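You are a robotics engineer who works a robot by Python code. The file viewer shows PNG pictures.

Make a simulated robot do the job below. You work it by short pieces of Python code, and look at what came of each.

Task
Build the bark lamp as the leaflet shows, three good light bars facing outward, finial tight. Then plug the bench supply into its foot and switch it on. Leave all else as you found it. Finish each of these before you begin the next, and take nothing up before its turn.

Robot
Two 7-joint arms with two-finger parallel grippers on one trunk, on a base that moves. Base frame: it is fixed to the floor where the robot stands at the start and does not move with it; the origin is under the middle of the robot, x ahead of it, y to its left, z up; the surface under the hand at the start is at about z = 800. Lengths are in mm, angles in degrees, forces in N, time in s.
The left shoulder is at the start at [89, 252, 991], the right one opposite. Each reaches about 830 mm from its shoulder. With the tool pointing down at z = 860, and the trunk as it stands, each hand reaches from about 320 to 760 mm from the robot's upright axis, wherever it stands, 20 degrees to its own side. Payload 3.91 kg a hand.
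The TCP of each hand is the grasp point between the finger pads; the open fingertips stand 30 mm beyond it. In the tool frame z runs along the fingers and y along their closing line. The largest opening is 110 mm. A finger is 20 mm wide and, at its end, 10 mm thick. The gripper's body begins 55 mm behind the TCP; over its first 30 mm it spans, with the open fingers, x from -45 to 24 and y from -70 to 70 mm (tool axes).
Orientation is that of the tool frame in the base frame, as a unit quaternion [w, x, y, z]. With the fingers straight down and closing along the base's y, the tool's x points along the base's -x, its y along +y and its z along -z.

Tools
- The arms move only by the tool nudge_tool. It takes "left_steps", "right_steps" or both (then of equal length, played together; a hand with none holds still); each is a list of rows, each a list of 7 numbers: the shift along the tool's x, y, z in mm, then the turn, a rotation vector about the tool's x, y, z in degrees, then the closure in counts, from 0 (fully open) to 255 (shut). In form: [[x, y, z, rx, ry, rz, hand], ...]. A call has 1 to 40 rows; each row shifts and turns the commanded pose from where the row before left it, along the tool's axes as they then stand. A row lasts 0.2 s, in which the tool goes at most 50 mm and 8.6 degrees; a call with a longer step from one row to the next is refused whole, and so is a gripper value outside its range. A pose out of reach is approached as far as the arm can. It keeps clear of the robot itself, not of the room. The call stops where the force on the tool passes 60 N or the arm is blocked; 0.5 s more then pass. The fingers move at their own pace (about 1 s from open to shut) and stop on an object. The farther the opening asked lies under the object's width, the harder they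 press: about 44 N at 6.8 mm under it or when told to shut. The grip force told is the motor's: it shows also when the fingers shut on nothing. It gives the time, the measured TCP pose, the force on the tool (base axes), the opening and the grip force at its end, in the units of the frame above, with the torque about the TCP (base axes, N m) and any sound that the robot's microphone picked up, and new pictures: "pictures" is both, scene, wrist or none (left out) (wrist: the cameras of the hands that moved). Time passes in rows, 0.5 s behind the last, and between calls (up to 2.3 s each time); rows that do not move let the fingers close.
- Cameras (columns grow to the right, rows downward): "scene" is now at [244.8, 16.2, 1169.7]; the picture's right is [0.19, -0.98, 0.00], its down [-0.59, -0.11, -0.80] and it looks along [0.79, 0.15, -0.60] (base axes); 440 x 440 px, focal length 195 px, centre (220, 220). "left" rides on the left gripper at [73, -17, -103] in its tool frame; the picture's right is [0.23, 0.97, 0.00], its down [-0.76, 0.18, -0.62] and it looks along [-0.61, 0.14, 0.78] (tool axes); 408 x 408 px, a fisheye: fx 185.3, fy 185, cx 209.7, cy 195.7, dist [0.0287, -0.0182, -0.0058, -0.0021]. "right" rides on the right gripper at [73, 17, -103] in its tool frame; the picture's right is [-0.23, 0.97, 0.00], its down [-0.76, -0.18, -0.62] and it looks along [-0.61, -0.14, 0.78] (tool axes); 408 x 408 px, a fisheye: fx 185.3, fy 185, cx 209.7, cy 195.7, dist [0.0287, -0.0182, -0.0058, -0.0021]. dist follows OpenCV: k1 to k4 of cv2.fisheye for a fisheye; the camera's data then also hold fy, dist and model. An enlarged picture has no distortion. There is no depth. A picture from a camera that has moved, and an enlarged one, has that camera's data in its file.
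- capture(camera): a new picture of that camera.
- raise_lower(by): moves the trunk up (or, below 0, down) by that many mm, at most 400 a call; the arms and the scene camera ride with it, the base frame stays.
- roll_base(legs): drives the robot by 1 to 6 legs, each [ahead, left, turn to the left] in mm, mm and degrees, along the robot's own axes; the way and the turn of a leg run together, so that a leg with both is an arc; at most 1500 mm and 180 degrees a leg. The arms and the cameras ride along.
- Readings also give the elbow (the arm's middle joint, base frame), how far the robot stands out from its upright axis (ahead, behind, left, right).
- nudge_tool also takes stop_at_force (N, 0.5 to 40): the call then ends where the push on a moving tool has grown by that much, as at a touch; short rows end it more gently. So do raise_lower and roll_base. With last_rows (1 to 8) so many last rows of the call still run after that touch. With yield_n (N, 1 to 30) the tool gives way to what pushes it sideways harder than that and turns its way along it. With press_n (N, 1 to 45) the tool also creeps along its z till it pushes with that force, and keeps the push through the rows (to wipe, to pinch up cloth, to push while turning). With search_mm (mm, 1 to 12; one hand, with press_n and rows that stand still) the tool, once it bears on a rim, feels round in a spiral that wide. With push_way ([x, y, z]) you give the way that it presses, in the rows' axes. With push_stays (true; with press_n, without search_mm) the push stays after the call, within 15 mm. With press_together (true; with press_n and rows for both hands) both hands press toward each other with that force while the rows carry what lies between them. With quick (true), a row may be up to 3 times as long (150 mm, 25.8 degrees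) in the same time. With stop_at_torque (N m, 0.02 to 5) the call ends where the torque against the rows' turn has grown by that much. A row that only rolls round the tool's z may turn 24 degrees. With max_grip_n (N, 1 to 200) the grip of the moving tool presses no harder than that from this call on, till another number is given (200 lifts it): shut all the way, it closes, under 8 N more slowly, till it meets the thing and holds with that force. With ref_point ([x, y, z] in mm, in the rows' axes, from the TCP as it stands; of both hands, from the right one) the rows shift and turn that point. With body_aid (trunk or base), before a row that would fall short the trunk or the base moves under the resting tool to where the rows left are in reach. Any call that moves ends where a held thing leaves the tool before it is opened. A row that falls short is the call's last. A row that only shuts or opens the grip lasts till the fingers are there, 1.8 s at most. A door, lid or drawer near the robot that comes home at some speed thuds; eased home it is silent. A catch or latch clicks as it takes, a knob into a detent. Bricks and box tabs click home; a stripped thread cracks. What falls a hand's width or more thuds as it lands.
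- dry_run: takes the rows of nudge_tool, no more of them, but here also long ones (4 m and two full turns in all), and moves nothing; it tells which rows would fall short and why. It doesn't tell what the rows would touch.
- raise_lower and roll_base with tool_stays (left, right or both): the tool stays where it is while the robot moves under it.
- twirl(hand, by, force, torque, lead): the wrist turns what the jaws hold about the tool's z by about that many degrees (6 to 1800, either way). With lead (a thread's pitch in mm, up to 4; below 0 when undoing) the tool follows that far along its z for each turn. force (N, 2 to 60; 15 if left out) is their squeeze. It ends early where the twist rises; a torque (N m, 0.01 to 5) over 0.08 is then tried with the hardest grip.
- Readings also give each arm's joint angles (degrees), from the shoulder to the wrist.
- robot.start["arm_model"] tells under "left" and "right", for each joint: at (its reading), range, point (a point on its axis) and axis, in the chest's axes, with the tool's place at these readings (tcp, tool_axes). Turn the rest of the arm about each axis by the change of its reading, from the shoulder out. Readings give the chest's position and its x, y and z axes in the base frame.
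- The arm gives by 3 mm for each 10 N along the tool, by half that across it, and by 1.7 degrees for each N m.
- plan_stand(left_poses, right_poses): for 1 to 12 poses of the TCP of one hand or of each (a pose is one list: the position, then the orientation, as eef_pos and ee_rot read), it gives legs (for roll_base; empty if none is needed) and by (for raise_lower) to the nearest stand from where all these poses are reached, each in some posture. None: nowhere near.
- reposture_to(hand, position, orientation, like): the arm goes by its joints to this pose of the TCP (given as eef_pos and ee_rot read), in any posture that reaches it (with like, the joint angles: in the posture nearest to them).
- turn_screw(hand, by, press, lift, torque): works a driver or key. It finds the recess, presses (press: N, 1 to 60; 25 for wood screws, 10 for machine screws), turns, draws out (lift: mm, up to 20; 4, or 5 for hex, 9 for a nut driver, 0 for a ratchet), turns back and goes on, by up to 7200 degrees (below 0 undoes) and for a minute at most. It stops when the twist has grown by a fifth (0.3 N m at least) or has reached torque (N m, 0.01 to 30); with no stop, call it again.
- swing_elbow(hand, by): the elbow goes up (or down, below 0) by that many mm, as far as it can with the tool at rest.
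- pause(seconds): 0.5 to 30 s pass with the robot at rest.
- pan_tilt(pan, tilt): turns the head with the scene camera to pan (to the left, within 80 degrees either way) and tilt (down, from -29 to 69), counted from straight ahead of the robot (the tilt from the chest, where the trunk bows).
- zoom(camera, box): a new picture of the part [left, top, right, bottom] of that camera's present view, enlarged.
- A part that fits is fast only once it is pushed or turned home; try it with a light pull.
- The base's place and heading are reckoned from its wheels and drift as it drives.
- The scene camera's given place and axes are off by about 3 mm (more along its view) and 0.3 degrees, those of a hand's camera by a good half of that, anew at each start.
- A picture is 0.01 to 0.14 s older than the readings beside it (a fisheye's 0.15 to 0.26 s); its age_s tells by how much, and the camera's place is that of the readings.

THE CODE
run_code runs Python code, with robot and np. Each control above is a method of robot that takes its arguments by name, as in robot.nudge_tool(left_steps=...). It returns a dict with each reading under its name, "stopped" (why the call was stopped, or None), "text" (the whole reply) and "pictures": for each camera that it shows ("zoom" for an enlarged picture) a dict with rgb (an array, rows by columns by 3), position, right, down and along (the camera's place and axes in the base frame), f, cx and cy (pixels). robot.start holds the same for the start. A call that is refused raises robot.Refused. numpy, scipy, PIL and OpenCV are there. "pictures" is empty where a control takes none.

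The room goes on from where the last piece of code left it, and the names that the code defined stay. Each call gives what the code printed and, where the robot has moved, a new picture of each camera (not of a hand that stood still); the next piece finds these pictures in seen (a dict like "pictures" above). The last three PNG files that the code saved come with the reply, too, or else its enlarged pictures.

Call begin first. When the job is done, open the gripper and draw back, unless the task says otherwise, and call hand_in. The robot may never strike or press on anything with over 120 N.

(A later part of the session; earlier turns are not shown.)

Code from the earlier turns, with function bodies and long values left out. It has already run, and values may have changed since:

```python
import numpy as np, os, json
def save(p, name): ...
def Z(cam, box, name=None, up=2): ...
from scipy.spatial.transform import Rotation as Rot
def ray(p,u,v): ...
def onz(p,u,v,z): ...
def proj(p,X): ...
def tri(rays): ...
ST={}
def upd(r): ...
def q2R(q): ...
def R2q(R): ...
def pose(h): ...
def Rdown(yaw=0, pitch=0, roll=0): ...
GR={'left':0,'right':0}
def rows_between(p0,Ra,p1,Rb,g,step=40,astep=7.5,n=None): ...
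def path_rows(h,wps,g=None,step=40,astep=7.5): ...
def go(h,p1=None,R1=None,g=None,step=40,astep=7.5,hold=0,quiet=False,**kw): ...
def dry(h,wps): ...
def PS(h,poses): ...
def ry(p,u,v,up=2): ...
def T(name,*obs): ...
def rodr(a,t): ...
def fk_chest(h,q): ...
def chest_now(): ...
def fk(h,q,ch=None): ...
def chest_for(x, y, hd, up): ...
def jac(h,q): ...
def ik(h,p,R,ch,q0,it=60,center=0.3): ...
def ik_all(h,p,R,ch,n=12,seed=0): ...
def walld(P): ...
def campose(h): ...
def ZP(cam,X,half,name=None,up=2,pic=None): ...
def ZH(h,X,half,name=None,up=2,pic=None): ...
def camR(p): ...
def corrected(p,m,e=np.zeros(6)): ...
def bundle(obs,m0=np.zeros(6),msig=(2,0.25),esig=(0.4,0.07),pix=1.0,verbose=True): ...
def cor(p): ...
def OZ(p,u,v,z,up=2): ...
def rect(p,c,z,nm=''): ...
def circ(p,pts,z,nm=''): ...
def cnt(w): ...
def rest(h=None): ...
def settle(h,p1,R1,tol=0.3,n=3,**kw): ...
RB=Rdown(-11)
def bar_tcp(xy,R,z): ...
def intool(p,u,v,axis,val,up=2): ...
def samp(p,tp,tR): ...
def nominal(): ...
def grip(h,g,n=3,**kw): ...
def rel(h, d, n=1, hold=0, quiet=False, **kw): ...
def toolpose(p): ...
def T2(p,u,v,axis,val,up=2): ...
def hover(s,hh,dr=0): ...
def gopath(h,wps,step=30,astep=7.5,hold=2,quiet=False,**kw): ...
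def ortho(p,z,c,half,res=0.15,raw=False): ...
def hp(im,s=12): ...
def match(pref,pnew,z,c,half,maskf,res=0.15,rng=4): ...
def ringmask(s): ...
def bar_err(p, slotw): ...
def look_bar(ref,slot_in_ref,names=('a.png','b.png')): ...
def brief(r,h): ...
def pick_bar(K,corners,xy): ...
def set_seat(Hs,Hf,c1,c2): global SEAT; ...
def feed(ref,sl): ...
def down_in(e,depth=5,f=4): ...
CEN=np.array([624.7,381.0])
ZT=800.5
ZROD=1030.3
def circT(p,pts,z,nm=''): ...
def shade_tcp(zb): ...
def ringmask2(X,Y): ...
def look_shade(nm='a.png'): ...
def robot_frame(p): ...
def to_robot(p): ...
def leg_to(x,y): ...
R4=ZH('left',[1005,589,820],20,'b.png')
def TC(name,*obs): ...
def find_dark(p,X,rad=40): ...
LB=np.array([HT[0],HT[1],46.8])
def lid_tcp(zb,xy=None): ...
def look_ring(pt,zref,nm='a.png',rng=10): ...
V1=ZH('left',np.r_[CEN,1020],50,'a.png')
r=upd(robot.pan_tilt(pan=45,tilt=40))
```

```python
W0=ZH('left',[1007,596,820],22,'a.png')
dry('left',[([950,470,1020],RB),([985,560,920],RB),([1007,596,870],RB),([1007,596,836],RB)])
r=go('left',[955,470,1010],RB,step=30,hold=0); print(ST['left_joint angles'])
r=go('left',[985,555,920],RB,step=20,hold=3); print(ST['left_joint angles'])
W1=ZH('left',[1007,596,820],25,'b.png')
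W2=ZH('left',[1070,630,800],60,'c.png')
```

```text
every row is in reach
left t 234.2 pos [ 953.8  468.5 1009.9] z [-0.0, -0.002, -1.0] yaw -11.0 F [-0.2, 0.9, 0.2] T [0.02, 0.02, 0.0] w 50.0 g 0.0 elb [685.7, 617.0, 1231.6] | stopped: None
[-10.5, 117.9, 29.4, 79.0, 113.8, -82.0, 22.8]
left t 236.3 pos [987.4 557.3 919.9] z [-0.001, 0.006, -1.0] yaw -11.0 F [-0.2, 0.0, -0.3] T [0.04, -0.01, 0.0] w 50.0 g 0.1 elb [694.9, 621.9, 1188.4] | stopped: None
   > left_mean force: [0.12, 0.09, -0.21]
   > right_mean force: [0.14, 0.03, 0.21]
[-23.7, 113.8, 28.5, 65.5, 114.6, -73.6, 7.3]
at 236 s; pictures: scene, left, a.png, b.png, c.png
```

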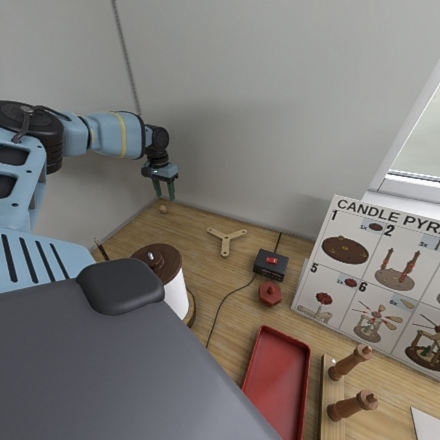

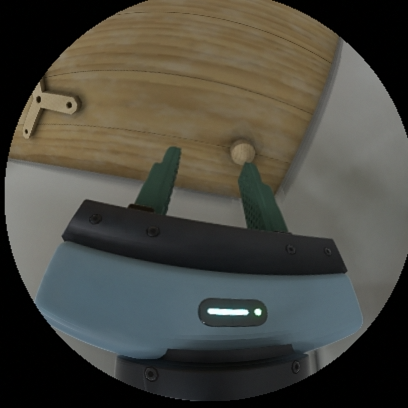

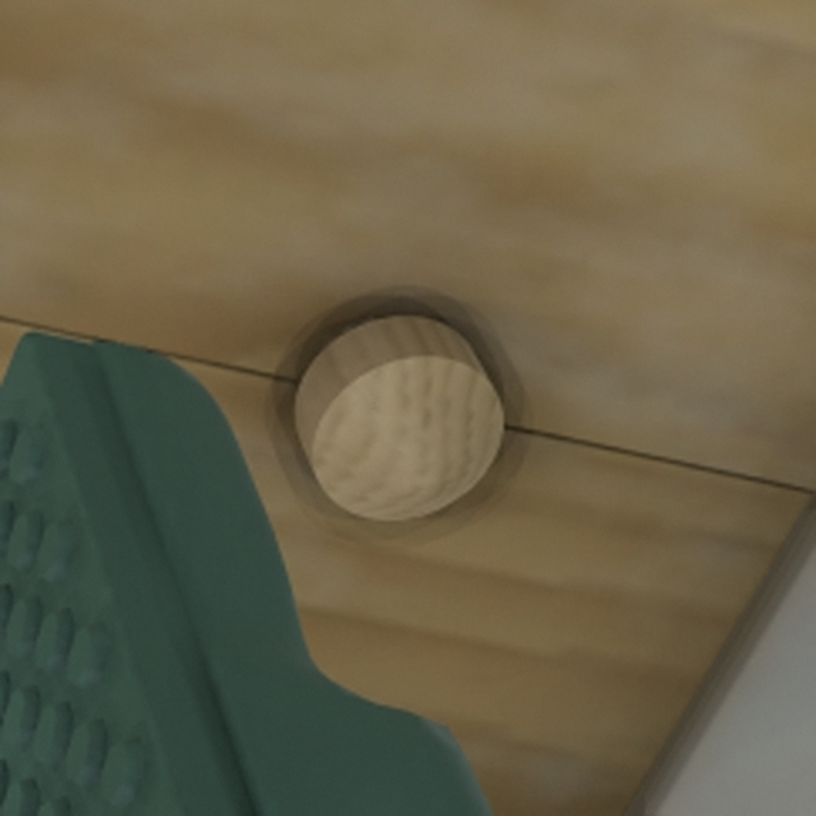

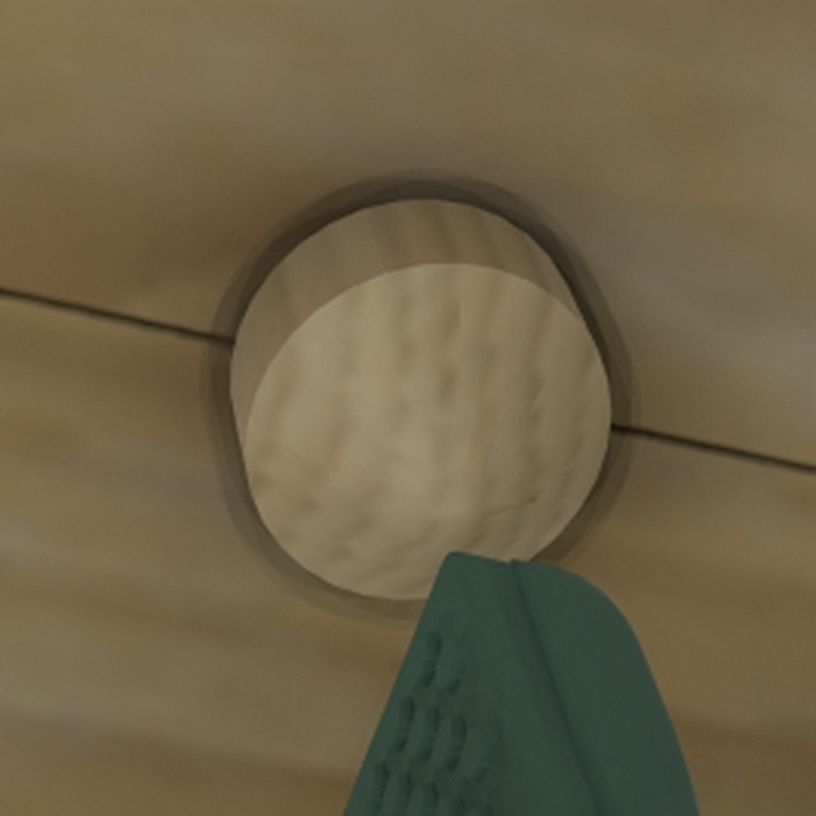

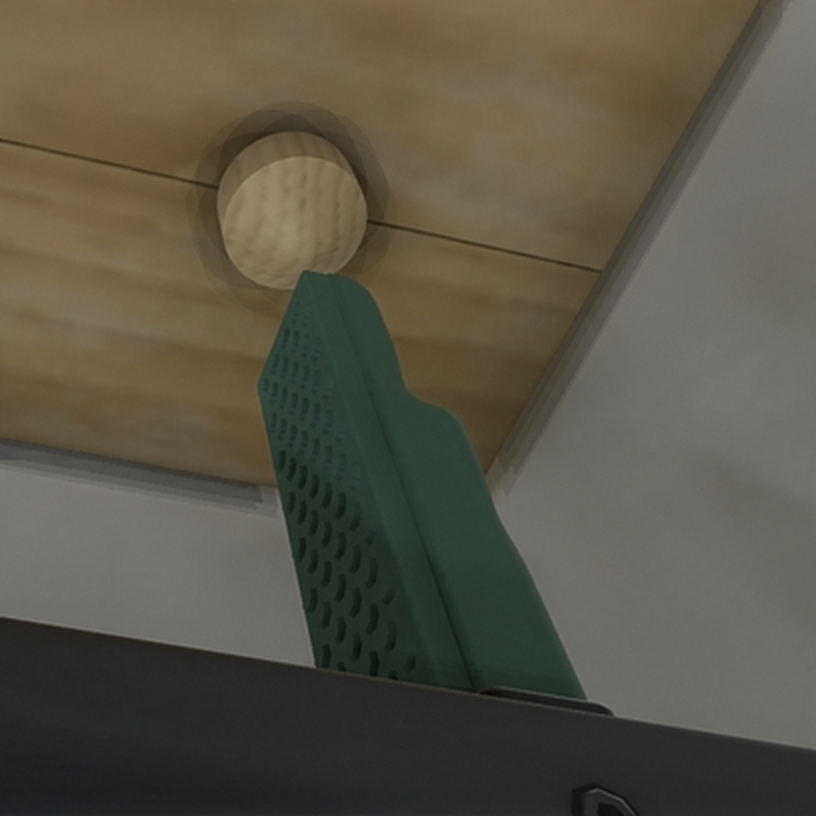

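```python
f1=[(245,450),(450,263),(611,410),(390,599),(300,325),(560,298),(290,555),(570,525)]
f0=[(311,455),(430,355),(505,420),(390,520),(340,390),(470,487)]
f4=[(257,465),(572,485),(400,357),(300,383),(520,402),(300,548),(535,556)]
for z in (818,821,824,827):
    circ(W1,f1,z,'W1 %d'%z); circ(W0,f0,z,'W0 %d'%z); circ(R4,f4,z,'R4')
for z in (805,808,811):
    circ(W1,[(230,380),(420,199),(290,248),(520,238),(245,315)],z,'W1 low %d'%z); circ(R4,[(430,268),(310,310),(550,328),(580,385)],z,'R4 low')
F0=circ(W1,f1,822)[0]
for u,v in [(757,5),(600,270),(490,470)]: P=OZ(W2,u,v,ZT); print('left wall',(P[:2]-F0)@np.array([0.191,0.982]))
for u,v in [(3,437),(265,485)]: P=OZ(W2,u,v,ZT); print('back wall',(P[:2]-F0)@np.array([0.982,-0.191]))
```

```text
W1 818 [1008.78  598.12] r 14.57 res [ 0.  -0.1 -0.1 -0.   0.   0.1 -0.   0.1]
W0 818 [1008.19  596.94] r 14.60 res [ 0.  -0.1  0.2  0.1  0.  -0.2]
R4 [1008.49  598.92] r 14.53 res [-0.2  0.2  0.1  0.1 -0.3  0.1 -0.1]
W1 821 [1007.38  597.44] r 14.35 res [ 0.  -0.1 -0.1 -0.   0.   0.1 -0.   0.1]
W0 821 [1006.51  595.8 ] r 14.49 res [ 0.  -0.1  0.2  0.1  0.  -0.2]
R4 [1007.49  596.35] r 14.33 res [-0.2  0.2  0.1  0.1 -0.3  0.1 -0.1]
W1 824 [1005.99  596.77] r 14.14 res [ 0.  -0.1 -0.1 -0.   0.   0.1 -0.   0.1]
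W0 824 [1004.83  594.66] r 14.38 res [ 0.  -0.1  0.2  0.1  0.  -0.2]
R4 [1006.5   593.78] r 14.12 res [-0.2  0.2  0.1  0.1 -0.3  0.1 -0.1]
W1 827 [1004.59  596.09] r 13.92 res [ 0.  -0.1 -0.1 -0.   0.   0.1 -0.   0.1]
W0 827 [1003.15  593.52] r 14.28 res [ 0.  -0.1  0.2  0.1  0.  -0.2]
R4 [1005.51  591.22] r 13.92 res [-0.2  0.2  0.1  0.1 -0.3  0.1 -0.1]
W1 low 805 [1008.13  597.42] r 13.87 res [ 0.1  0.1  0.1 -0.  -0.2]
R4 low [1008.26  598.43] r 14.09 res [ 0.2 -0.1 -0.3  0.2]
W1 low 808 [1006.83  596.8 ] r 13.68 res [ 0.1  0.1  0.1 -0.  -0.2]
R4 low [1007.33  596.02] r 13.91 res [ 0.2 -0.1 -0.3  0.2]
W1 low 811 [1005.53  596.17] r 13.49 res [ 0.1  0.   0.1 -0.  -0.2]
R4 low [1006.4   593.61] r 13.72 res [ 0.2 -0.1 -0.3  0.2]
 [1006.92  597.22] r 14.28 res [ 0.  -0.1 -0.1 -0.   0.   0.1 -0.   0.1]
left wall 78.643667080122
left wall 77.97842248431783
left wall 79.46463919053619
back wall 80.30573132583504
back wall 80.30352916843088
at 236 s; pictures: none, as the robot has not moved
```

```python
FINC=np.array([1007.3,597.2])
r=go('left',np.r_[FINC+[-3,-8],885],RB,step=8,hold=0,stop_at_force=4)
assert r['stopped'] is None
r=go('left',np.r_[FINC,868],RB,step=4,hold=2,stop_at_force=4)
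W3=ZH('left',np.r_[FINC,820],35,'a.png'); print(toolpose(W3)[0])
ZP('scene',np.r_[FINC,920],45,'b.png');
```

```text
left t 238.8 pos [1003.5  589.   885.8] z [-0.002, -0.004, -1.0] yaw -11.0 F [-0.3, 0.7, 0.5] T [0.03, 0.02, 0.02] w 50.0 g 0.0 elb [708.7, 609.8, 1163.4] | stopped: None
left t 240.4 pos [1007.3  595.4  868.7] z [0.006, -0.003, -1.0] yaw -11.0 F [0.2, -0.4, -0.1] T [0.0, 0.0, 0.01] w 50.0 g 0.1 elb [713.9, 603.6, 1152.5] | stopped: None
   > left_mean force: [0.3, 0.14, -0.01]
   > right_mean force: [0.21, 0.34, -0.04]
[1007.11  595.6   868.5 ]
at 240 s; pictures: scene, left, a.png, b.png
```

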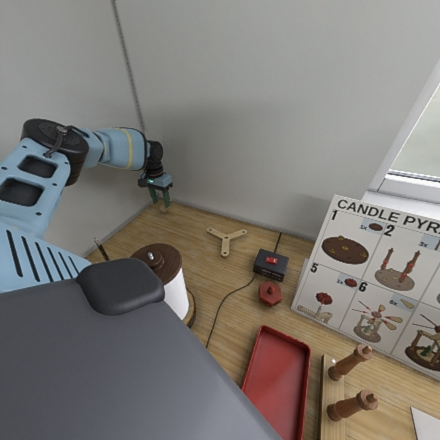

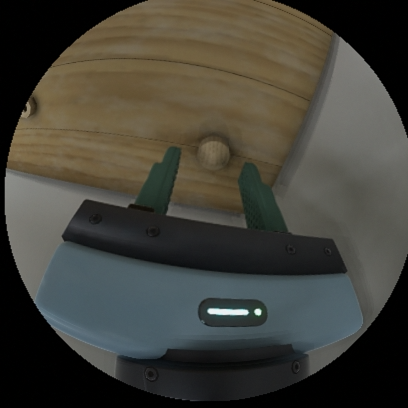

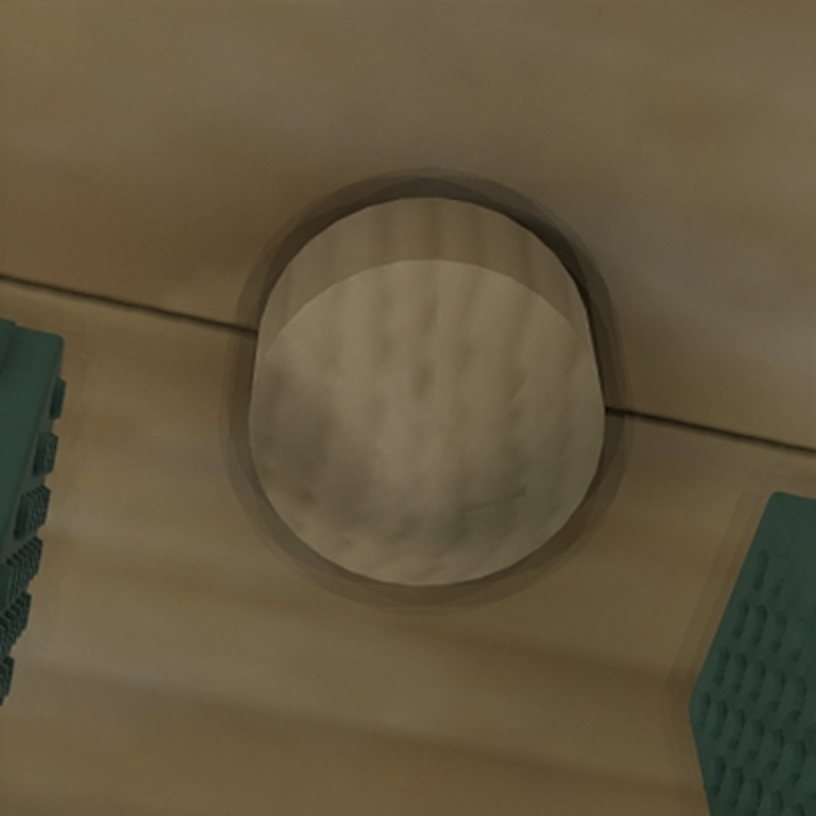

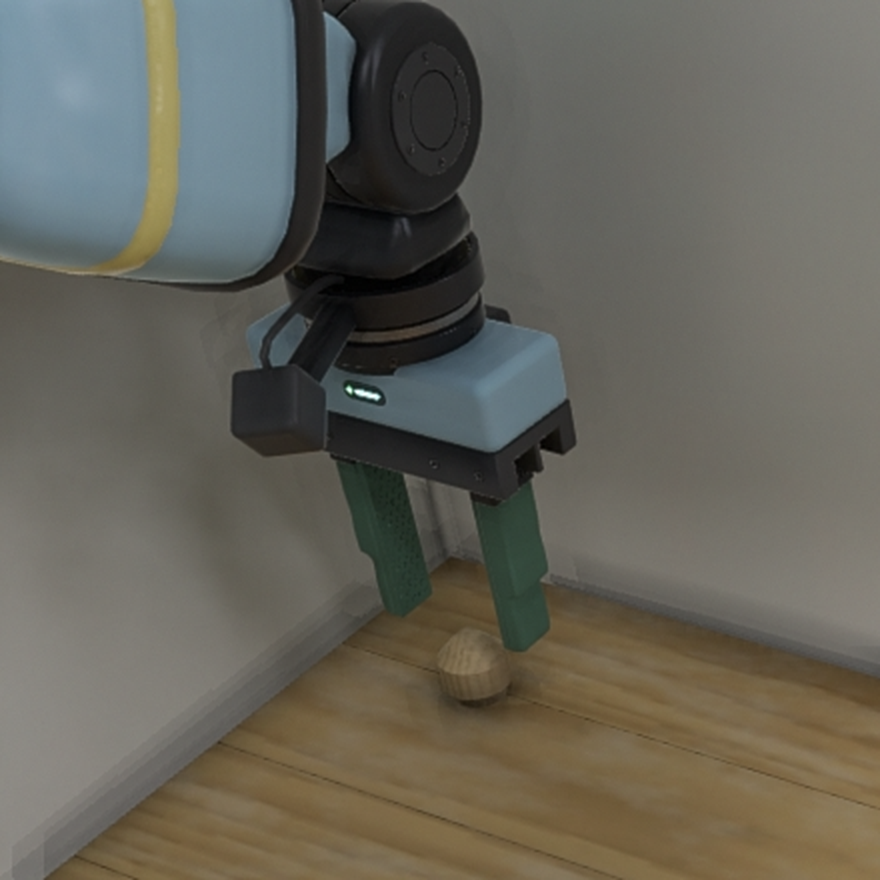

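```python
c,_=circ(W3,[(250,420),(605,420),(425,260),(425,585),(295,312),(560,312),(295,532),(560,530)],821,'fin')
tp,_=toolpose(W3); p,R=pose('left')
r=go('left',p+np.r_[c,836.0]-tp,RB,step=4,hold=2,stop_at_force=4)
W4=ZH('left',np.r_[FINC,820],35,'a.png'); print(toolpose(W4)[0])
```

```text
fin [1007.97  597.82] r 14.25 res [-0.  -0.  -0.1 -0.   0.1 -0.  -0.   0.1]
left t 242.8 pos [1007.6  598.7  837.9] z [-0.002, 0.0, -1.0] yaw -11.0 F [-0.3, -0.1, -0.3] T [-0.02, -0.02, 0.02] w 50.0 g 0.0 elb [720.9, 598.1, 1136.0] | stopped: None
   > left_mean force: [0.34, 0.07, -0.44]
   > right_mean force: [-0.43, 0.15, -0.27]
[1008.06  599.87  835.19]
at 243 s; pictures: scene, left, a.png
```

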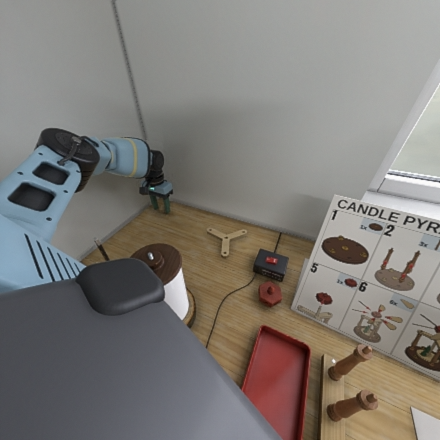

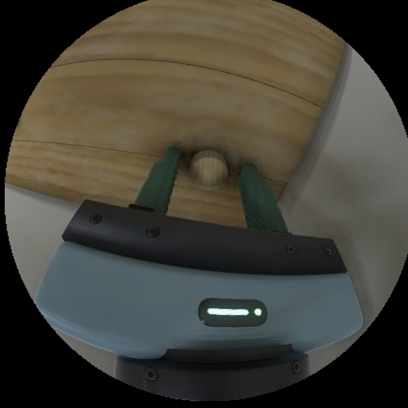

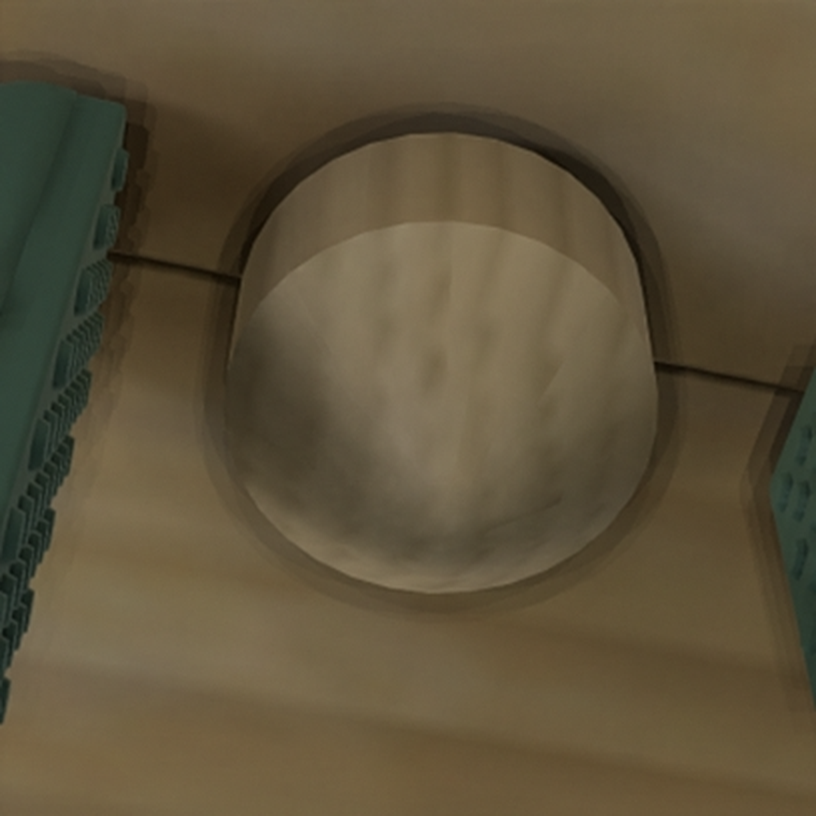

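```python
pts=[(226,405),(658,405),(440,220),(440,593),(290,272),(600,280),(290,541),(590,541)]
for z in (13,14,15,16,17): circT(W4,pts,z,str(z))
for z in (27,29,31): circT(W4,[(445,132),(300,186),(590,190),(255,243),(630,245)],z,'low '+str(z))
```

```text
13 [ 0.76 -2.33] r 13.92 res [-0.1 -0.   0.   0.1  0.   0.   0.1 -0.1]
14 [ 0.15 -2.2 ] r 14.04 res [-0.1 -0.   0.   0.1  0.   0.   0.1 -0.1]
15 [-0.46 -2.06] r 14.17 res [-0.1 -0.   0.   0.1  0.   0.   0.1 -0.1]
16 [-1.07 -1.93] r 14.29 res [-0.1 -0.   0.   0.1  0.   0.   0.1 -0.1]
17 [-1.68 -1.8 ] r 14.41 res [-0.1 -0.   0.   0.1  0.   0.   0.1 -0.1]
low 27 [-0.07 -2.12] r 14.07 res [ 0.1 -0.1 -0.   0.   0. ]
low 29 [-1.17 -1.88] r 14.29 res [ 0.1 -0.1 -0.   0.   0. ]
low 31 [-2.27 -1.65] r 14.51 res [ 0.1 -0.1 -0.   0.   0. ]
at 243 s; pictures: none, as the robot has not moved
```

```python
r=upd(robot.nudge_tool(left_steps=[[-0.4,-2.0,0,0,0,0,GR['left']]]+[[0,0,0,0,0,0,GR['left']]]*2)); brief(r,'left')
r=grip('left',255,n=5,max_grip_n=30)
W5=ZH('left',np.r_[FINC,820],35,'a.png'); print(toolpose(W5)[0])
r=rel('left',[-4,-6,35],n=5,hold=2,stop_at_force=6)
W6=ZH('left',pose('left')[0]-[0,0,16],35,'b.png')
ZP('scene',pose('left')[0]-[0,0,16],20,'c.png');
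```

```text
left t 243.5 pos [1007.6  598.6  835.1] z [-0.002, 0.002, -1.0] yaw -11.0 F [-0.8, -0.8, 0.1] T [-0.01, 0.03, 0.04] w 50.0 g 0.1 elb [718.5, 599.6, 1135.2] | stopped: None
   > left_mean force: [-0.05, -0.47, 0.16]
   > right_mean force: [-0.18, 0.02, 0.13]
left t 245.5 pos [1007.6  598.7  835.1] z [-0.002, 0.0, -1.0] yaw -11.0 F [0.0, -0.6, 0.3] T [0.02, 0.01, -0.02] w 27.7 g 26.1 elb [718.5, 599.6, 1135.2] | stopped: None
   > left_mean force: [-0.01, -0.18, -0.03]
   > right_mean force: [0.05, -0.01, 0.02]
[1007.98  598.51  835.91]
left t 247.5 pos [1002.2  592.6  870.2] z [-0.002, 0.002, -1.0] yaw -11.0 F [-0.6, -0.3, -0.5] T [0.0, -0.01, 0.0] w 27.7 g 26.3 elb [711.2, 610.1, 1156.1] | stopped: None
   > left_mean force: [0.03, 0.28, 0.27]
   > right_mean force: [0.05, 0.37, -0.06]
at 248 s; pictures: scene, left, a.png, b.png, c.png
```

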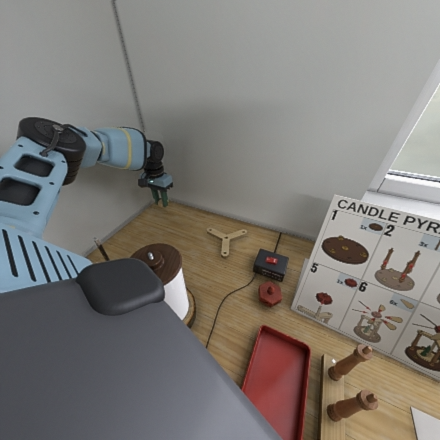

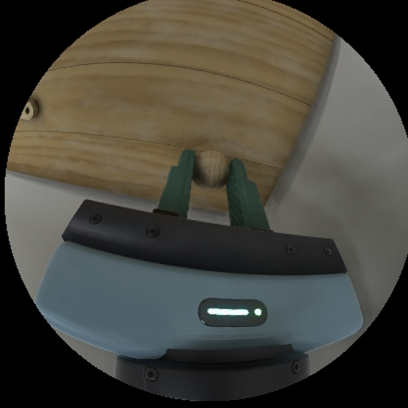

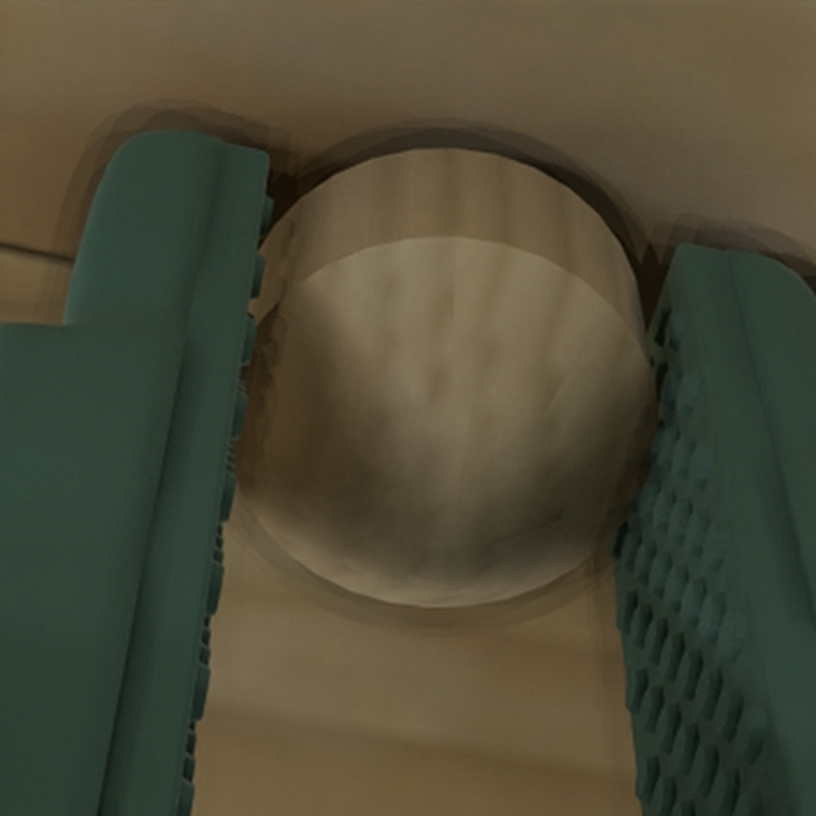

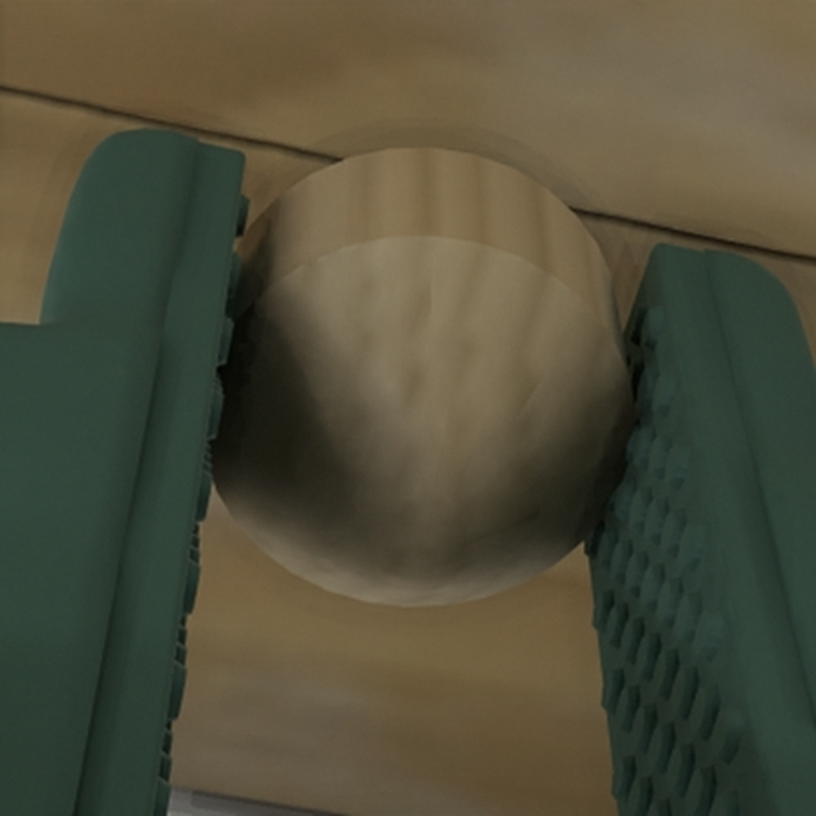

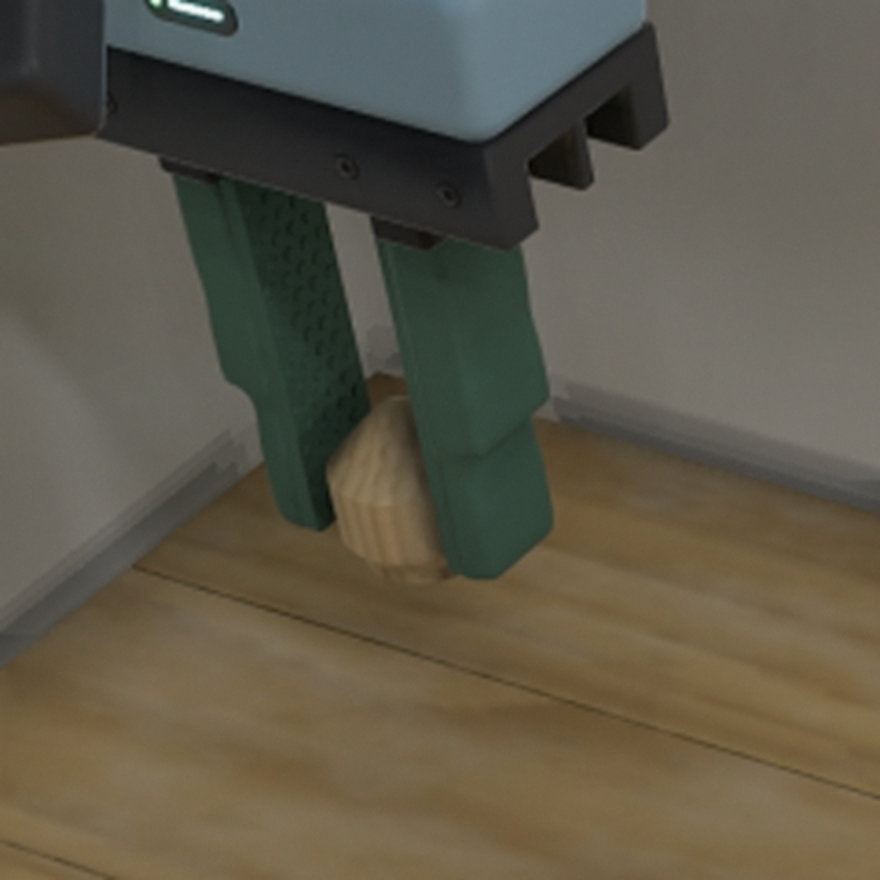

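```python
fp=[(415,236),(415,606),(270,284),(570,290),(270,556),(565,556),(634,400)]
FC,_=circT(W6,fp,15,'fin in hand'); circT(W6,[(420,147),(280,196),(565,202),(608,262)],28,'low')
r=gopath('left',[([975,520,930],RB),([940,440,1020],RB),([900,420,1110],RB)],step=25,hold=1); print(ST['left_joint angles'])
r=upd(robot.roll_base(legs=[leg_to(65,135)])); brief(r,'left'); print(ST['robot x, y, heading'])
r=go('left',robot_frame([440,440,1110]),None,hold=0,quiet=True)
r=upd(robot.roll_base(legs=[[0,0,-11-ST['robot x, y, heading'][2]]])); brief(r,'left'); print(ST['robot x, y, heading'])
r=upd(robot.pan_tilt(pan=35,tilt=35))
r=gopath('left',[([630,390,1105],RB)],step=25,hold=3); print(ST['left_joint angles'])
X1=ZH('left',np.r_[CEN,1000],55,'a.png')
```

```text
fin in hand [-0.39 -0.5 ] r 14.15 res [-0.   0.   0.1 -0.1 -0.  -0.   0.1]
low [-0.56 -0.35] r 14.22 res [ 0. -0. -0.  0.]
left t 251.1 pos [ 901.4  419.6 1110.2] z [-0.002, 0.0, -1.0] yaw -11.0 F [-0.9, 0.6, 0.7] T [-0.04, -0.02, -0.01] w 27.7 g 26.3 elb [663.1, 612.5, 1271.6] | stopped: None
[1.1, 122.2, 32.3, 86.5, 118.1, -92.5, 33.0]
left t 253.4 pos [ 731.5  306.6 1110.6] z [-0.002, 0.0, -1.0] yaw -11.0 F [-0.4, -0.5, -0.3] T [0.01, -0.02, 0.0] w 27.7 g 26.3 elb [491.1, 499.0, 1274.2] | stopped: None
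[68.2, 140.6, -30.5]
left t 256.0 pos [ 579.8  489.  1108.4] z [-0.002, 0.004, -1.0] yaw 8.6 F [0.0, 0.2, -0.4] T [0.01, 0.07, -0.01] w 27.7 g 26.6 elb [314.3, 642.1, 1262.8] | stopped: None
[70.2, 134.9, -10.8]
left t 258.8 pos [ 629.2  387.1 1103.8] z [0.006, -0.001, -1.0] yaw -11.0 F [0.7, -0.6, -0.1] T [0.02, 0.01, 0.02] w 27.7 g 25.8 elb [377.8, 572.0, 1304.6] | stopped: None
   > left_mean force: [0.56, -0.38, -0.42]
   > right_mean force: [0.31, 0.1, 0.01]
[-5.4, 132.8, 40.3, 94.9, 124.0, -85.1, 29.9]
at 259 s; pictures: scene, right, left, a.png
```

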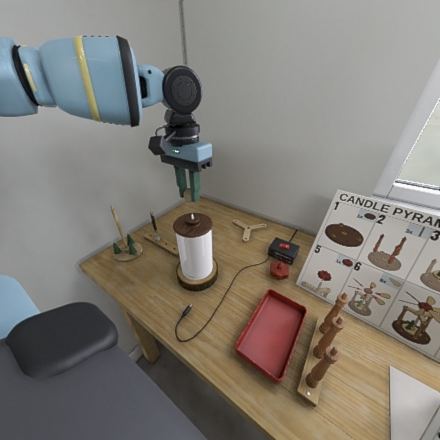

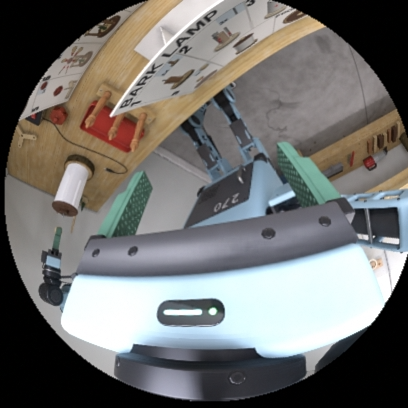

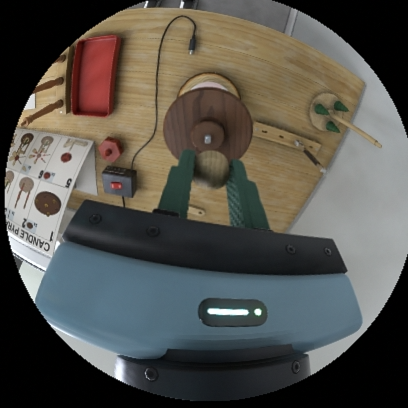

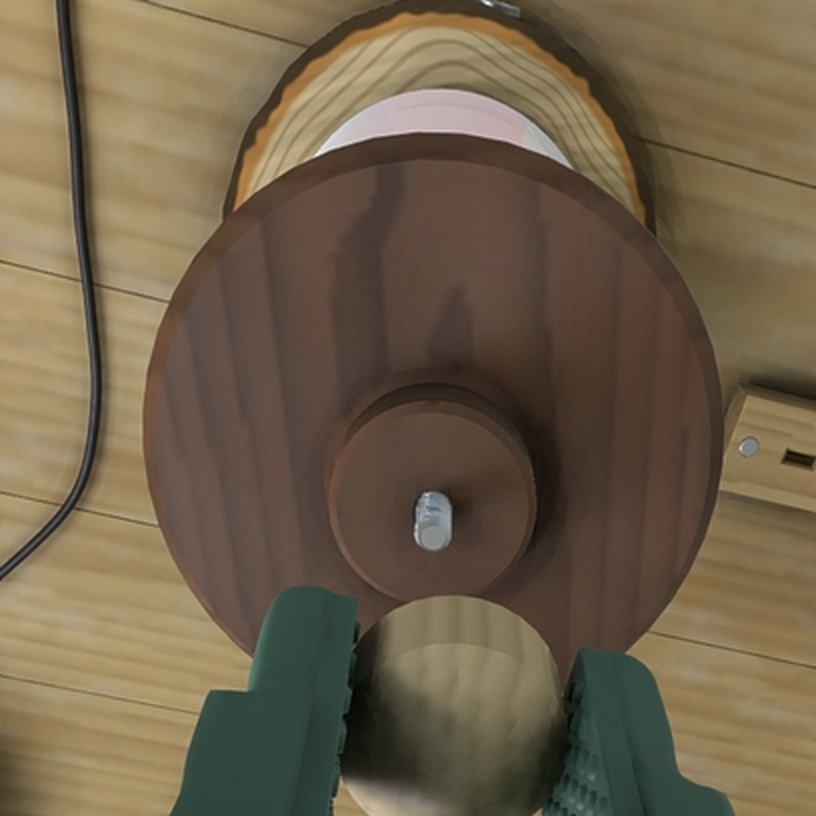

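```python
ROD=OZ(X1,433,536,ZROD); print('rod',ROD, 'lid',circ(X1,[(143,420),(722,440),(435,132),(215,230),(650,232),(200,595),(670,610)],1001,'lid'))
FLIP=Rot.from_euler('z',180,degrees=True)
def segd(P,A,B):
    t=np.clip((P-A)@(B-A)/((B-A)@(B-A)),0,1); return np.linalg.norm(P-(A+t[:,None]*(B-A)),axis=1)
def line(a,b,n=12): return np.linspace(np.array(a,float),np.array(b,float),n)
OBST={'posts':np.vstack([line((x,y,800),(x,y,965)) for x,y in[(466,31),(526,20),(586,8)]]),
'leaf':np.vstack([line((528,-113,1063),(440,-550,1063),20),line((528,-113,1063),(395,-85,800))]),
'leaf2':np.vstack([line((847,52,1066),(760,-380,1066),20),line((847,52,1066),(715,80,800))]),
'spindle':line((603,662,800),(603,662,998)),'bar':line((697,593,800),(697,593,947))}
def clearance(h,q,ch=None):
    p,R,P=fk(h,q,ch); out={}
    caps=[(P[1],P[3],75),(P[3],P[5],62),(P[5],p-R[:,2]*100,50),(p-R[:,2]*75+R[:,1]*50,p-R[:,2]*75-R[:,1]*50,35),(p+R@[80,0,-108],p+R@[80,1,-108],40),(p-R[:,2]*55,p+R[:,2]*20,15)]
    for k,O in OBST.items(): out[k]=int(min(segd(O,a,b).min()-r for a,b,r in caps))
    return out
def straddle(head,th,xt=12,up=0,flip=True,c=None):
    c=ROD[:2] if c is None else c
    R=Rdown(head,th); R=R*FLIP if flip else R
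    d=np.array([np.cos(np.radians(head)),np.sin(np.radians(head)),0])
    edge=np.r_[c,831+up]-d*xt      # lowest edge of the fingertips
    return edge-R.apply([-10 if flip else 10,0,30]),R
for head in (50,62,75):
  for flip in (True,False):
    p,R=straddle(head,60,flip=flip); print('head',head,'flip',flip,p)
    for s in ik_all('right',p,R,chest_now(),10)[:3]: print('   ',s[0].round(0),'mg %.0f'%s[2],s[3].round(0),clearance('right',s[0]))
print(ST['right_joint angles'])
```

```text
lid [626.8  383.13] r 52.11 res [ 0.3 -0.7  0.   0.3 -0.2 -0.6  0.8]
rod [ 626.46  383.08 1030.3 ] lid (array([626.8 , 383.13]), np.float64(52.11074601623259))
head 50 flip True [605.26 357.81 854.66]
    [  93.  -16.  -91.   68. -153.   35.   46.] mg 7 [390. -55. 982.] {'posts': -21, 'leaf': 22, 'leaf2': 209, 'spindle': 276, 'bar': 221}
    [  99.  -17.  -99.   68.   27.  -32. -125.] mg 6 [ 400.  -55. 1008.] {'posts': -20, 'leaf': 26, 'leaf2': 209, 'spindle': 276, 'bar': 221}
head 50 flip False [605.26 357.81 854.66]
    [ 97. -16. -96.  68.  27. -33.  52.] mg 7 [397. -55. 998.] {'posts': -22, 'leaf': 25, 'leaf2': 209, 'spindle': 276, 'bar': 221}
    [  97.  -16.  -96.   68. -153.   33. -128.] mg 7 [397. -55. 999.] {'posts': -22, 'leaf': 25, 'leaf2': 209, 'spindle': 276, 'bar': 221}
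head 62 flip True [610.98 353.96 854.66]
    [  93.  -15.  -88.   63. -126.   27.   12.] mg 8 [391. -63. 981.] {'posts': -39, 'leaf': 17, 'leaf2': 196, 'spindle': 278, 'bar': 221}
    [ 108.  -17. -109.   63.   53.  -14. -141.] mg 6 [ 412.  -57. 1050.] {'posts': -13, 'leaf': 35, 'leaf2': 196, 'spindle': 278, 'bar': 221}
    [ 69. -23. -53.  63.  37. -46. 162.] mg 0 [324. -12. 902.] {'posts': 11, 'leaf': 59, 'leaf2': 196, 'spindle': 278, 'bar': 221}
head 62 flip False [610.98 353.96 854.66]
    [ 92. -15. -87.  63.  53. -28.  11.] mg 8 [390. -63. 978.] {'posts': -38, 'leaf': 18, 'leaf2': 191, 'spindle': 278, 'bar': 221}
    [ 107.  -17. -108.   63. -126.   15. -144.] mg 6 [ 411.  -58. 1045.] {'posts': -16, 'leaf': 32, 'leaf2': 191, 'spindle': 278, 'bar': 221}
    [ 113.  -19. -116.   63.   44.  -10.   57.] mg 4 [ 414.  -48. 1073.] {'posts': 1, 'leaf': 47, 'leaf2': 191, 'spindle': 278, 'bar': 221}
head 75 flip True [617.93 351.22 854.66]
    [ 94. -17. -85.  52. -86.  30. -35.] mg 6 [392. -53. 988.] {'posts': -49, 'leaf': 24, 'leaf2': 163, 'spindle': 279, 'bar': 222}
    [ 102.  -17. -100.   52.  116.  -21.  140.] mg 6 [ 405.  -54. 1024.] {'posts': -29, 'leaf': 30, 'leaf2': 163, 'spindle': 279, 'bar': 222}
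    [ 90. -17. -77.  52.  85. -34. 145.] mg 6 [384. -49. 972.] {'posts': -47, 'leaf': 26, 'leaf2': 163, 'spindle': 279, 'bar': 222}
head 75 flip False [617.93 351.22 854.66]
    [ 94. -17. -85.  52.  94. -30. -35.] mg 6 [393. -53. 989.] {'posts': -49, 'leaf': 24, 'leaf2': 157, 'spindle': 279, 'bar': 222}
    [ 91. -17. -80.  52. -92.  33. 145.] mg 6 [387. -50. 978.] {'posts': -49, 'leaf': 25, 'leaf2': 157, 'spindle': 279, 'bar': 222}
    [ 109.  -19. -112.   52.  -36.   16.  125.] mg 4 [ 411.  -47. 1055.] {'posts': -10, 'leaf': 43, 'leaf2': 157, 'spindle': 279, 'bar': 222}
[158.5, 46.6, -102.3, 90.4, -41.5, 111.1, 81.8]
at 259 s; pictures: none, as the robot has not moved
```

```python
for stand in [(120,260,0,130),(130,260,15,130),(150,300,10,130),(100,330,-5,130)]:
    ch=chest_for(*stand); print('STAND',stand,'shoulders',(ch[0]+ch[1]@[20,252,0]).round(0),(ch[0]+ch[1]@[20,-252,0]).round(0))
    s=ik('left',np.r_[ROD[:2],1058],RB,ch,[-10,125,42,95,120,-80,30],it=80); print('  L',s[0].round(0),'err %.1f mg %.0f'%s[1:3],s[3].round(0),'wall %.0f'%walld(s[3]))
    for head,th in ((35,60),(55,60)):
        p,R=straddle(head,th,flip=True)
        for s in ik_all('right',p,R,ch,8)[:2]: print('   R',head,s[0].round(0),'mg %.0f'%s[2],s[3].round(0),clearance('right',s[0],ch))
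```

```text
STAND (120, 260, 0, 130) shoulders [ 189.  512. 1115.] [ 189.    8. 1115.]
  L [-36. 147.  79.  96. 112. -89.  53.] err 29.9 mg 0 [ 458.  669. 1235.] wall 117
   R 35 [  96.   13.  -98.  111.    6.  -67. -100.] mg 33 [492. -36. 981.] {'posts': -40, 'leaf': -5, 'leaf2': 221, 'spindle': 271, 'bar': 219}
   R 35 [ 28. -23. -33. 111. -11. -62. 168.] mg 0 [213. 153. 814.] {'posts': 155, 'leaf': 214, 'leaf2': 230, 'spindle': 271, 'bar': 219}
   R 55 [  93.   21.  -92.  109.   18.  -42. -124.] mg 35 [479. -84. 976.] {'posts': -36, 'leaf': -54, 'leaf2': 203, 'spindle': 277, 'bar': 221}
   R 55 [ 40. -11. -30. 109.  19. -69. 157.] mg 12 [278.  87. 802.] {'posts': 79, 'leaf': 132, 'leaf2': 203, 'spindle': 277, 'bar': 221}
STAND (130, 260, 15, 130) shoulders [ 131.  521. 1115.] [ 262.   34. 1115.]
  L [-40. 147.  84.  88. 111. -89.  49.] err 179.1 mg 0 [ 358.  744. 1219.] wall 63
   R 35 [  70.   27.  -73.  125.   -5.  -78. -116.] mg 19 [497. -31. 886.] {'posts': -37, 'leaf': 1, 'leaf2': 184, 'spindle': 271, 'bar': 219}
   R 35 [ 21. -21. -23. 124. -14. -64. 167.] mg 2 [214. 159. 808.] {'posts': 154, 'leaf': 208, 'leaf2': 230, 'spindle': 271, 'bar': 219}
   R 55 [  76.   38.  -75.  124.   12.  -53. -127.] mg 20 [513. -87. 931.] {'posts': -48, 'leaf': -41, 'leaf2': 181, 'spindle': 277, 'bar': 221}
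   R 55 [ 102.   38. -104.  124.    4.  -50. -100.] mg 20 [ 565.  -73. 1025.] {'posts': -21, 'leaf': -23, 'leaf2': 178, 'spindle': 277, 'bar': 221}
STAND (150, 300, 10, 130) shoulders [ 174.  560. 1115.] [ 262.   64. 1115.]
  L [-39. 147.  84.  94. 111. -89.  58.] err 153.6 mg 0 [ 417.  762. 1223.] wall 34
   R 35 [  70.   29.  -76.  128.   -4.  -76. -117.] mg 16 [488. -32. 888.] {'posts': -44, 'leaf': 0, 'leaf2': 193, 'spindle': 271, 'bar': 219}
   R 35 [  95.   29. -101.  128.   -1.  -77.  -93.] mg 16 [558. -22. 986.] {'posts': -39, 'leaf': 23, 'leaf2': 167, 'spindle': 271, 'bar': 219}
   R 55 [  78.   40.  -79.  127.   12.  -50. -128.] mg 17 [502. -87. 938.] {'posts': -40, 'leaf': -44, 'leaf2': 187, 'spindle': 277, 'bar': 221}
   R 55 [  99.   40. -103.  127.    4.  -48. -105.] mg 17 [ 548.  -78. 1017.] {'posts': -31, 'leaf': -28, 'leaf2': 184, 'spindle': 277, 'bar': 221}
STAND (100, 330, -5, 130) shoulders [ 191.  575. 1115.] [ 147.   73. 1115.]
  L [-39. 147.  82.  91. 110. -91.  59.] err 64.5 mg 0 [ 478.  707. 1224.] wall 76
   R 35 [  94.   20.  -95.  112.    8.  -58. -107.] mg 32 [432. -36. 979.] {'posts': -34, 'leaf': 6, 'leaf2': 230, 'spindle': 271, 'bar': 219}
   R 35 [ 33. -18. -28. 112.   1. -66. 163.] mg 5 [205. 185. 805.] {'posts': 165, 'leaf': 251, 'leaf2': 230, 'spindle': 271, 'bar': 219}
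   R 55 [ 100.   26.  -97.  107.   25.  -31. -127.] mg 37 [ 430.  -70. 1010.] {'posts': -37, 'leaf': -1, 'leaf2': 203, 'spindle': 277, 'bar': 221}
   R 55 [  67.   19.  -58.  107. -143.   49.    7.] mg 21 [350. -28. 870.] {'posts': 2, 'leaf': 19, 'leaf2': 203, 'spindle': 277, 'bar': 221}
at 259 s; pictures: none, as the robot has not moved
```

```python
FB=np.array([-0.45,-0.45,35.2])
def fin_tcp(zb): return np.r_[ROD[:2],zb]-RB.apply(FB)
r=go('left',fin_tcp(1050),RB,step=6,hold=2)
X2=ZH('left',np.r_[ROD[:2],1015],50,'a.png')
r=go('left',fin_tcp(1036),RB,step=4,hold=2,stop_at_force=3)
def lidmask(X,Y):
    r=np.hypot(X-ROD[0],Y-ROD[1]); a=np.angle(np.exp(1j*(np.arctan2(Y-ROD[1],X-ROD[0])-np.radians(180))))
    return (r>25)&(r<50.5)&(np.abs(a)<np.radians(65))
def look_fin(nm='b.png'):
    J=ZH('left',np.r_[ROD[:2]+[-12,0],1010],58,nm)
    d,sc,n=match(X1,J,1004.6,ROD[:2],53,lidmask,rng=5); tp,tR=toolpose(J)
    e=tp+tR.apply(FB)-(ROD+d); print('match',d,'%.2f'%sc,n,'finial bottom - rod tip',e); return e,J
e,X3=look_fin()
ZP('scene',ROD,20,'c.png');
```

```text
left t 260.1 pos [ 625.7  386.1 1088.5] z [-0.01, 0.005, -1.0] yaw -11.1 F [0.2, 0.6, -0.1] T [0.0, 0.01, -0.02] w 27.7 g 26.4 elb [384.6, 570.4, 1296.5] | stopped: None
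   > left_mean force: [-0.23, 0.16, -0.39]
   > right_mean force: [-0.26, 0.36, 0.04]
left t 261.7 pos [ 627.8  383.3 1068.6] z [0.004, -0.0, -1.0] yaw -10.4 F [0.2, -0.8, 0.6] T [0.03, 0.0, 0.01] w 27.7 g 25.9 elb [388.3, 572.9, 1295.2] | stopped: None
   > left_mean force: [0.18, 0.13, 0.24]
   > right_mean force: [0.31, 0.2, 0.38]
match [0.46 0.18 0.  ] 0.96 97078 finial bottom - rod tip [ 2.43 -0.7   4.06]
at 262 s; pictures: scene, left, a.png, b.png, c.png
```

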